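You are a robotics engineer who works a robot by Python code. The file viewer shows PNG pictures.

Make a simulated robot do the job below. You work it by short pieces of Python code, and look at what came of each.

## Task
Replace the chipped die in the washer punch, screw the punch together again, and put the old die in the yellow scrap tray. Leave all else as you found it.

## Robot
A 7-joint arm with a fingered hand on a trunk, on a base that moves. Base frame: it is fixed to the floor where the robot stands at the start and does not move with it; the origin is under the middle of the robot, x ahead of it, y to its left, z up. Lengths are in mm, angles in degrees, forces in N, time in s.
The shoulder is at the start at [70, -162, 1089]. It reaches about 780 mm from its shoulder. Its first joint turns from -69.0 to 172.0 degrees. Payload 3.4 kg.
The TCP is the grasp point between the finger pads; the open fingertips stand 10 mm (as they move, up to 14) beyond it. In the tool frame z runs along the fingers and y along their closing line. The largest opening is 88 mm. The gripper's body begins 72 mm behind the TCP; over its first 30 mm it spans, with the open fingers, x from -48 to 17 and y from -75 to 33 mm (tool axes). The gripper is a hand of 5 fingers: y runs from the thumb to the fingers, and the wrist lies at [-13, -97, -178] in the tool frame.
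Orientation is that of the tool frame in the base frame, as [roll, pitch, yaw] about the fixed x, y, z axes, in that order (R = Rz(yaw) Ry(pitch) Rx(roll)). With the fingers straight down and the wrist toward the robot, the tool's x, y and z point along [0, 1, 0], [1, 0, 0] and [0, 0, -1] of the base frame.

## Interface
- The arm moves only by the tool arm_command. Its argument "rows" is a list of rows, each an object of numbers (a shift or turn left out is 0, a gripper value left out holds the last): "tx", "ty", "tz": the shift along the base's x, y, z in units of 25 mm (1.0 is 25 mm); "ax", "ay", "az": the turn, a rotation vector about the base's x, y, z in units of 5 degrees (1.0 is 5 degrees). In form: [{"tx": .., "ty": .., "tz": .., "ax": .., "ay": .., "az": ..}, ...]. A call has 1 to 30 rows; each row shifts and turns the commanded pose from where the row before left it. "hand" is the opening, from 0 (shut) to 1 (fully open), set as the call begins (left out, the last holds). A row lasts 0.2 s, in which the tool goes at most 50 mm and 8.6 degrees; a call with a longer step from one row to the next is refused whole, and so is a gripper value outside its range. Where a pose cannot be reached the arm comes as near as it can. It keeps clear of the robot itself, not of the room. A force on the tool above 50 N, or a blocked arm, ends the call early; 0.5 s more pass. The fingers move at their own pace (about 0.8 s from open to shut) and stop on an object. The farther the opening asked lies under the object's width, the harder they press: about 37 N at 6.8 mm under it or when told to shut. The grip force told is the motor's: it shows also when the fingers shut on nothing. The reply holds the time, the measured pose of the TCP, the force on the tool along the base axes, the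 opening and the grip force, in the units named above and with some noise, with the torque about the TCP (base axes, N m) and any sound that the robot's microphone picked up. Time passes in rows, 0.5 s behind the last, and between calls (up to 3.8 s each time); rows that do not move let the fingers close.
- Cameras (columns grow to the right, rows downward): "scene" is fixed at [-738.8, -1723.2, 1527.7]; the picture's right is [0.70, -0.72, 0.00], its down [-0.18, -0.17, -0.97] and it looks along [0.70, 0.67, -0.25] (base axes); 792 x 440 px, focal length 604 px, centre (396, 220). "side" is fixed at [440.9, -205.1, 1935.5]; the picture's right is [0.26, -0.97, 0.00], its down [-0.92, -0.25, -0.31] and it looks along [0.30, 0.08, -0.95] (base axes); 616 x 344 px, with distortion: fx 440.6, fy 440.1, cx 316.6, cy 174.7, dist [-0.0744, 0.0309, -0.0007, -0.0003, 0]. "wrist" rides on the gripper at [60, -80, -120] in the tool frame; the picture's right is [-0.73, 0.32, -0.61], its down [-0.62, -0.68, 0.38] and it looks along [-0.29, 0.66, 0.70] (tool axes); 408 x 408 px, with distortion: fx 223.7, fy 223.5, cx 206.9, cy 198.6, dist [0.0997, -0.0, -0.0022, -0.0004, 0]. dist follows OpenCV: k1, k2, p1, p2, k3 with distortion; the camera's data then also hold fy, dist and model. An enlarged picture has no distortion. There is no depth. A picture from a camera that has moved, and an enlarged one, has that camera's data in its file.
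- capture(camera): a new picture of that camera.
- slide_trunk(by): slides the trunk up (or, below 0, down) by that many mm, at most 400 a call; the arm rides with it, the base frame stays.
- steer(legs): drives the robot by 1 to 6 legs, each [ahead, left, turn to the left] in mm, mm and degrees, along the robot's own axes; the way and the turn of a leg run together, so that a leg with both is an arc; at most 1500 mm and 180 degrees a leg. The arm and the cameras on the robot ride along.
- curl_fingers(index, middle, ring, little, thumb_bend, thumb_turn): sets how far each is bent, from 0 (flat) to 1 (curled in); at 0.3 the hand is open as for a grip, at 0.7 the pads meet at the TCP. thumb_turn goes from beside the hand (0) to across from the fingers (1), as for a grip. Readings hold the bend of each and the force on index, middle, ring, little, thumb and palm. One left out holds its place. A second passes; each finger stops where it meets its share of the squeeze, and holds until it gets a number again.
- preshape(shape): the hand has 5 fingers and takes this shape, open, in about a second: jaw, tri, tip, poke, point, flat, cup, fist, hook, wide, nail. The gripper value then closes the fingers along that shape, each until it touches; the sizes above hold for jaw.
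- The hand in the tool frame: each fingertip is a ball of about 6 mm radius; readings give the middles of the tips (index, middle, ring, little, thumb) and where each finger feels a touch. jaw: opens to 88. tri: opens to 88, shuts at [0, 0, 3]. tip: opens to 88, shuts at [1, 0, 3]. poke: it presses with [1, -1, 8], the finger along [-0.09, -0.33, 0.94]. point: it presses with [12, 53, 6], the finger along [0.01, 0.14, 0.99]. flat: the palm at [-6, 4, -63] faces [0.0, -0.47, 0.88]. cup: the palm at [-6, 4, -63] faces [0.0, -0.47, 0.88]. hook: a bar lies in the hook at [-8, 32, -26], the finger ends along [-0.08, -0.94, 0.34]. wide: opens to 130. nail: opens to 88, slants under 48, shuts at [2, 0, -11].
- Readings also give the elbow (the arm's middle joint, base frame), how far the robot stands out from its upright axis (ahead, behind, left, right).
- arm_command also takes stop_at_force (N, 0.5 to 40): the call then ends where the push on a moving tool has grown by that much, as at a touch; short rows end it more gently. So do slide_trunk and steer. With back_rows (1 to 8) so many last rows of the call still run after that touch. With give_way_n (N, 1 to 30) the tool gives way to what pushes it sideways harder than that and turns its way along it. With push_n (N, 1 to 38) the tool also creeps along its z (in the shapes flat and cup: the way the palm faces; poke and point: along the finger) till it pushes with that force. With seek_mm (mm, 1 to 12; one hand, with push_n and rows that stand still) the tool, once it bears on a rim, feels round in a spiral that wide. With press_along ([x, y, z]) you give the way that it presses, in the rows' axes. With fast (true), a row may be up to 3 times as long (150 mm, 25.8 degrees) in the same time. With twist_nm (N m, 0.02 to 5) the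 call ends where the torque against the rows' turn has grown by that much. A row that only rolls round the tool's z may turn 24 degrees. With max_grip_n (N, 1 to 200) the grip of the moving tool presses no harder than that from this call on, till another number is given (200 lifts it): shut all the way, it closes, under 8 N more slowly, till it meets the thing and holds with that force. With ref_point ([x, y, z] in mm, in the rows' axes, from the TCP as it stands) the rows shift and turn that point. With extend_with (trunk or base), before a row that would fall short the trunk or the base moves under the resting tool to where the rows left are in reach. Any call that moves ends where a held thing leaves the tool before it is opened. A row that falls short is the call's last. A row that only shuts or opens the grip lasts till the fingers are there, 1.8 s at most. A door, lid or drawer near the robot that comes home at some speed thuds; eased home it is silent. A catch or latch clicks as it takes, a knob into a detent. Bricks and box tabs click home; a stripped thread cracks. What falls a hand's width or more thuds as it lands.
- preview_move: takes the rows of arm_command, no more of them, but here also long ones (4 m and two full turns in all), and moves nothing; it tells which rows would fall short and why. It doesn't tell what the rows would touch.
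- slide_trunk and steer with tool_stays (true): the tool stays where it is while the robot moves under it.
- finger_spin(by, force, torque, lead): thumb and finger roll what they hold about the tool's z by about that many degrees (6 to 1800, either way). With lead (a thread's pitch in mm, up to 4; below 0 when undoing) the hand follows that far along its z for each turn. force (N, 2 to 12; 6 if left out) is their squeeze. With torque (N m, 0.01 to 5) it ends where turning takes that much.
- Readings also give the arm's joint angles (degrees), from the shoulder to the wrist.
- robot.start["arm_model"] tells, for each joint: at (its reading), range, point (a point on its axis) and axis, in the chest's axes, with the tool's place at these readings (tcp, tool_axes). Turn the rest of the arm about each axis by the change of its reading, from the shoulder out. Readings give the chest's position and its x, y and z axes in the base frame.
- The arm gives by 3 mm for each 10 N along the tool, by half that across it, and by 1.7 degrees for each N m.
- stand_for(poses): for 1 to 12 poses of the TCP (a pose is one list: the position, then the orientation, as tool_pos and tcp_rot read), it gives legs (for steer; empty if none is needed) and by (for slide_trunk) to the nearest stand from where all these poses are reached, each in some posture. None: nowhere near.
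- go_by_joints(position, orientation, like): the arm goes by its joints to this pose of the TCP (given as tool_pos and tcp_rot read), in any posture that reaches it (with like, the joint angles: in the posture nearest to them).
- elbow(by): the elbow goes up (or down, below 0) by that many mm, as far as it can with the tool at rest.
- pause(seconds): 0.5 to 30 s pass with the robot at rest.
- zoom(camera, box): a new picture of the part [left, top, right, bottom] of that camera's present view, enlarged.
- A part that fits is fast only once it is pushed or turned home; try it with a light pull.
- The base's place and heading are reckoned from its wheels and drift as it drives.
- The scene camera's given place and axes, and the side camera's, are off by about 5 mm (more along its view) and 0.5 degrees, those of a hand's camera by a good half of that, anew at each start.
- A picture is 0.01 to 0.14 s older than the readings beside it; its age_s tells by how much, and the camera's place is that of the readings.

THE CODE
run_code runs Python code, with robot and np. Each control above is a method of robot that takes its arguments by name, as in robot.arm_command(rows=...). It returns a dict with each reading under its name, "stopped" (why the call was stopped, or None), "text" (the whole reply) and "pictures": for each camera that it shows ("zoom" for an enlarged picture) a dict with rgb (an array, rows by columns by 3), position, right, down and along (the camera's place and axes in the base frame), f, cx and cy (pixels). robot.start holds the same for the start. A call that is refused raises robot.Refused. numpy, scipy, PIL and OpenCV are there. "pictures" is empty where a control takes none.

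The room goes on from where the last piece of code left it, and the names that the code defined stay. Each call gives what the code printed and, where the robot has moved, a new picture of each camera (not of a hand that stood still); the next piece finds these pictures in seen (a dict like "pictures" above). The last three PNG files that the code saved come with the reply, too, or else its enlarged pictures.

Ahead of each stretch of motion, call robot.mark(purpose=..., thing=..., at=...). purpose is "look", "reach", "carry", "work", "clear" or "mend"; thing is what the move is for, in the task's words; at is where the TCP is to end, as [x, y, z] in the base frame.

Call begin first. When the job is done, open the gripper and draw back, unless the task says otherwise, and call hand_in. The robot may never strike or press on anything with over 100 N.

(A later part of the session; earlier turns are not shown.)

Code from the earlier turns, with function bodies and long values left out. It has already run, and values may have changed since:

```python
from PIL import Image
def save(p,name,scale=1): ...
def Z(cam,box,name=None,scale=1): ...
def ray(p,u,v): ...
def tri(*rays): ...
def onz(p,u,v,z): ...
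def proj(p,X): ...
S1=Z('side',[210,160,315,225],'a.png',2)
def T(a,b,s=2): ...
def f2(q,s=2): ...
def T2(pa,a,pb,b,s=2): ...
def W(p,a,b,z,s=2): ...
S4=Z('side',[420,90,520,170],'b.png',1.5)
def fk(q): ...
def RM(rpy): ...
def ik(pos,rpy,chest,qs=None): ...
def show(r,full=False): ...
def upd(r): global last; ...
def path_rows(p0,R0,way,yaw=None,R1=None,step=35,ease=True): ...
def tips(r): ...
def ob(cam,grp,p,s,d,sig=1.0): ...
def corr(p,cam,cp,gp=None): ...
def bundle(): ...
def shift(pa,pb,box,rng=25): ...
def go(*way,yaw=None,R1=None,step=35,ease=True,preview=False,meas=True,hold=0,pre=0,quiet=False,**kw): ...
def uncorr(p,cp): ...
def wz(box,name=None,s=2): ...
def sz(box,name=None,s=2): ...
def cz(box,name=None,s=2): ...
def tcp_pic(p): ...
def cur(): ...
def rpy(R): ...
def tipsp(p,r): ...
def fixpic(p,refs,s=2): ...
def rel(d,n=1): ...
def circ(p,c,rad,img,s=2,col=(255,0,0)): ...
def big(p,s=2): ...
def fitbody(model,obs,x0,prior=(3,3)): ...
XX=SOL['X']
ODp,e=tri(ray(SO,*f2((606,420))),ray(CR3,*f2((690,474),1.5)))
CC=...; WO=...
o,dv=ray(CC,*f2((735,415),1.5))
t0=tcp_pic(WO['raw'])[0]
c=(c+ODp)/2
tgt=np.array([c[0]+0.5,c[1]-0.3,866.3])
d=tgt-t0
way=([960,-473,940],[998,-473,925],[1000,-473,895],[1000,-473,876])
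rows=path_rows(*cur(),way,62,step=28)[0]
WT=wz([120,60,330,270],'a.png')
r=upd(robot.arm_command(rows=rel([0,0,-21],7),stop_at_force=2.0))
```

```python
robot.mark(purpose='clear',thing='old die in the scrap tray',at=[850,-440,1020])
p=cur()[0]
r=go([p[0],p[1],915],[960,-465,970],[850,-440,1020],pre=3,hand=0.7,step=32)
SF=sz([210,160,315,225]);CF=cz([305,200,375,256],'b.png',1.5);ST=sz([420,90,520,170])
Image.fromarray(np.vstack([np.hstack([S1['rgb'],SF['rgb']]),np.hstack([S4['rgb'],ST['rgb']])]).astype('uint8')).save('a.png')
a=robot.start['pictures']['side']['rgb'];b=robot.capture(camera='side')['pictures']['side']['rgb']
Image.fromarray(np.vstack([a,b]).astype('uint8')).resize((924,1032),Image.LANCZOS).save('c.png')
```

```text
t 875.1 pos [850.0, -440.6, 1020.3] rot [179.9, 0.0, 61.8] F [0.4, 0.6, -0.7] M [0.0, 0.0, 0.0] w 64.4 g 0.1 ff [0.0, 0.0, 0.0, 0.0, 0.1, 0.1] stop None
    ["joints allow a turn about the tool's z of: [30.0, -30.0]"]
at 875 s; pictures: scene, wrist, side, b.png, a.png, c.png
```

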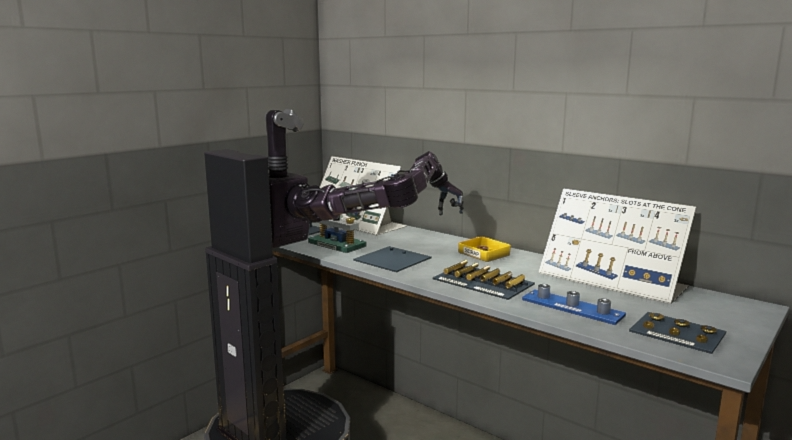

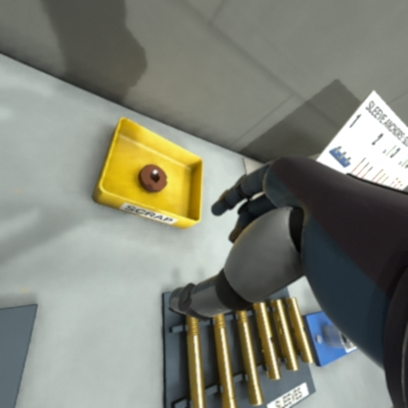

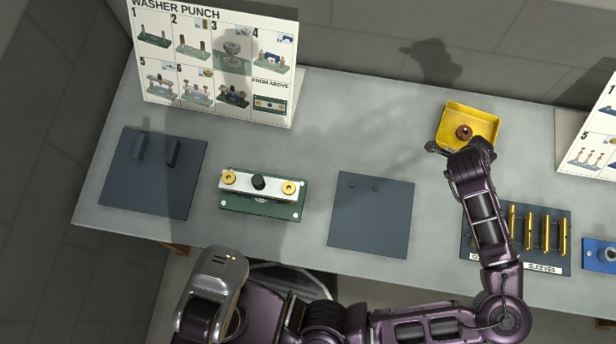

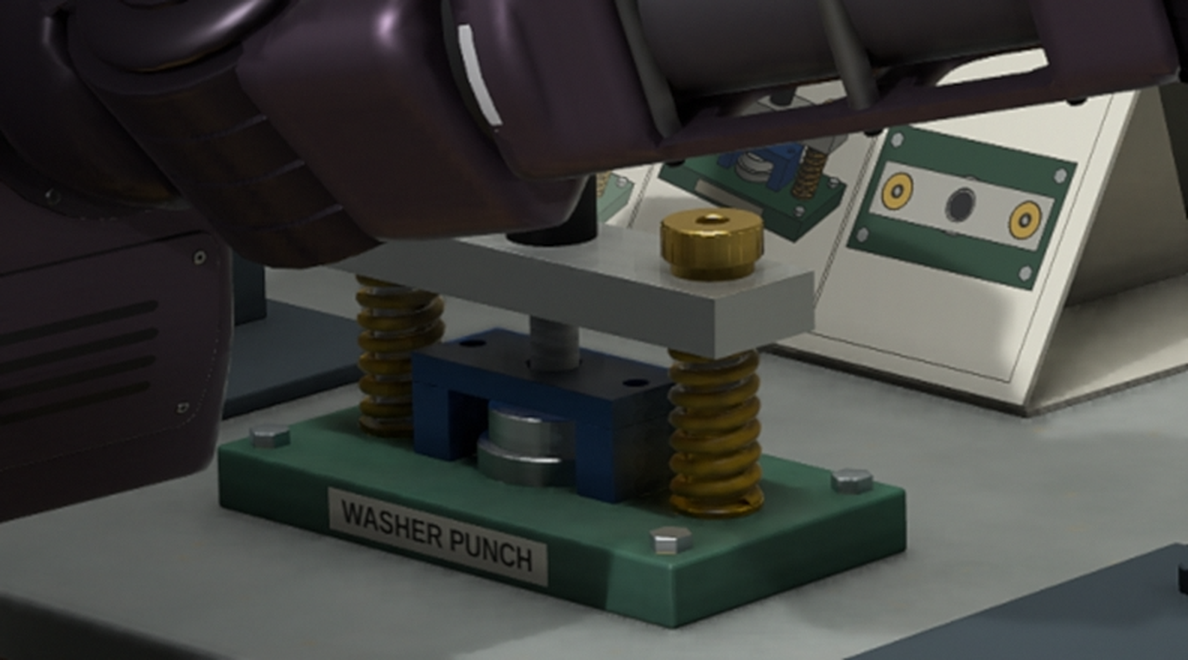

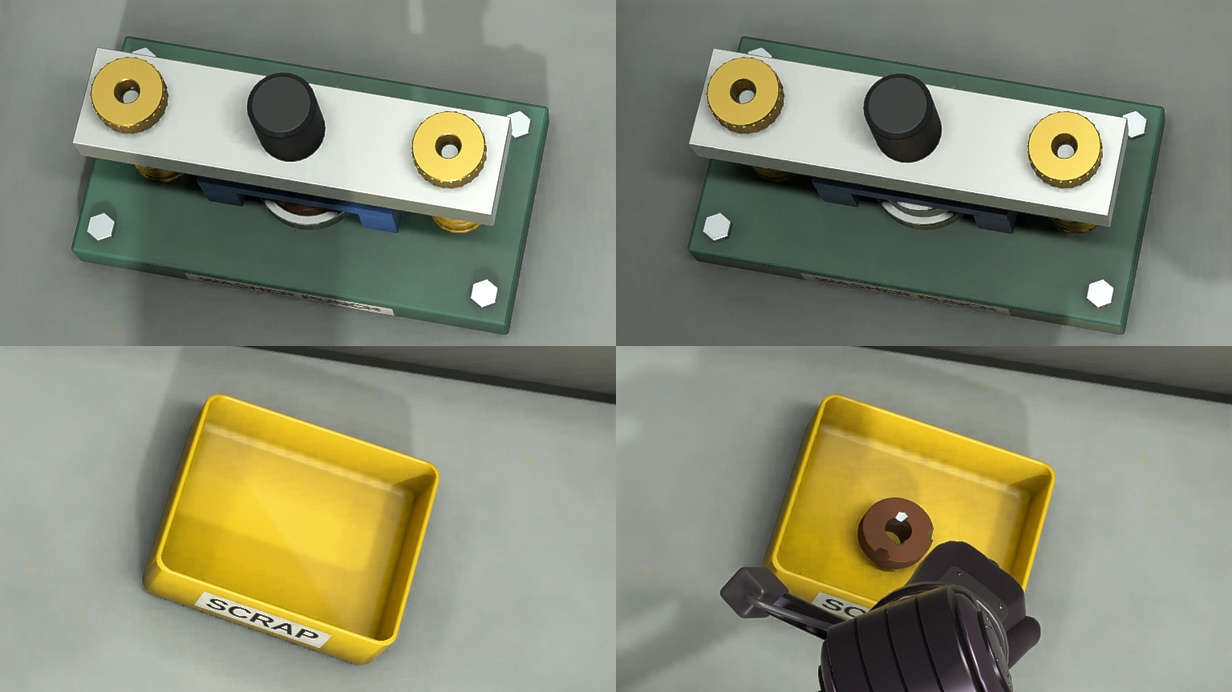

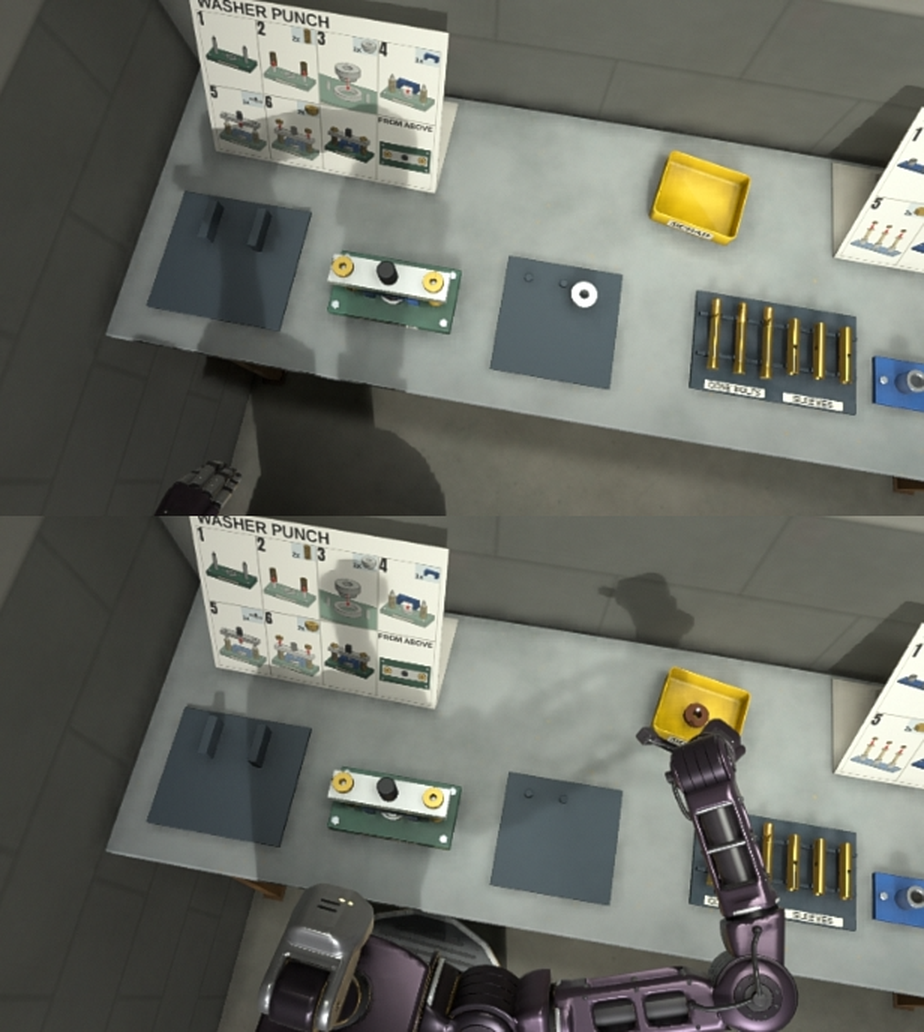

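Request:
hand_in()

```text
Handed in.
```

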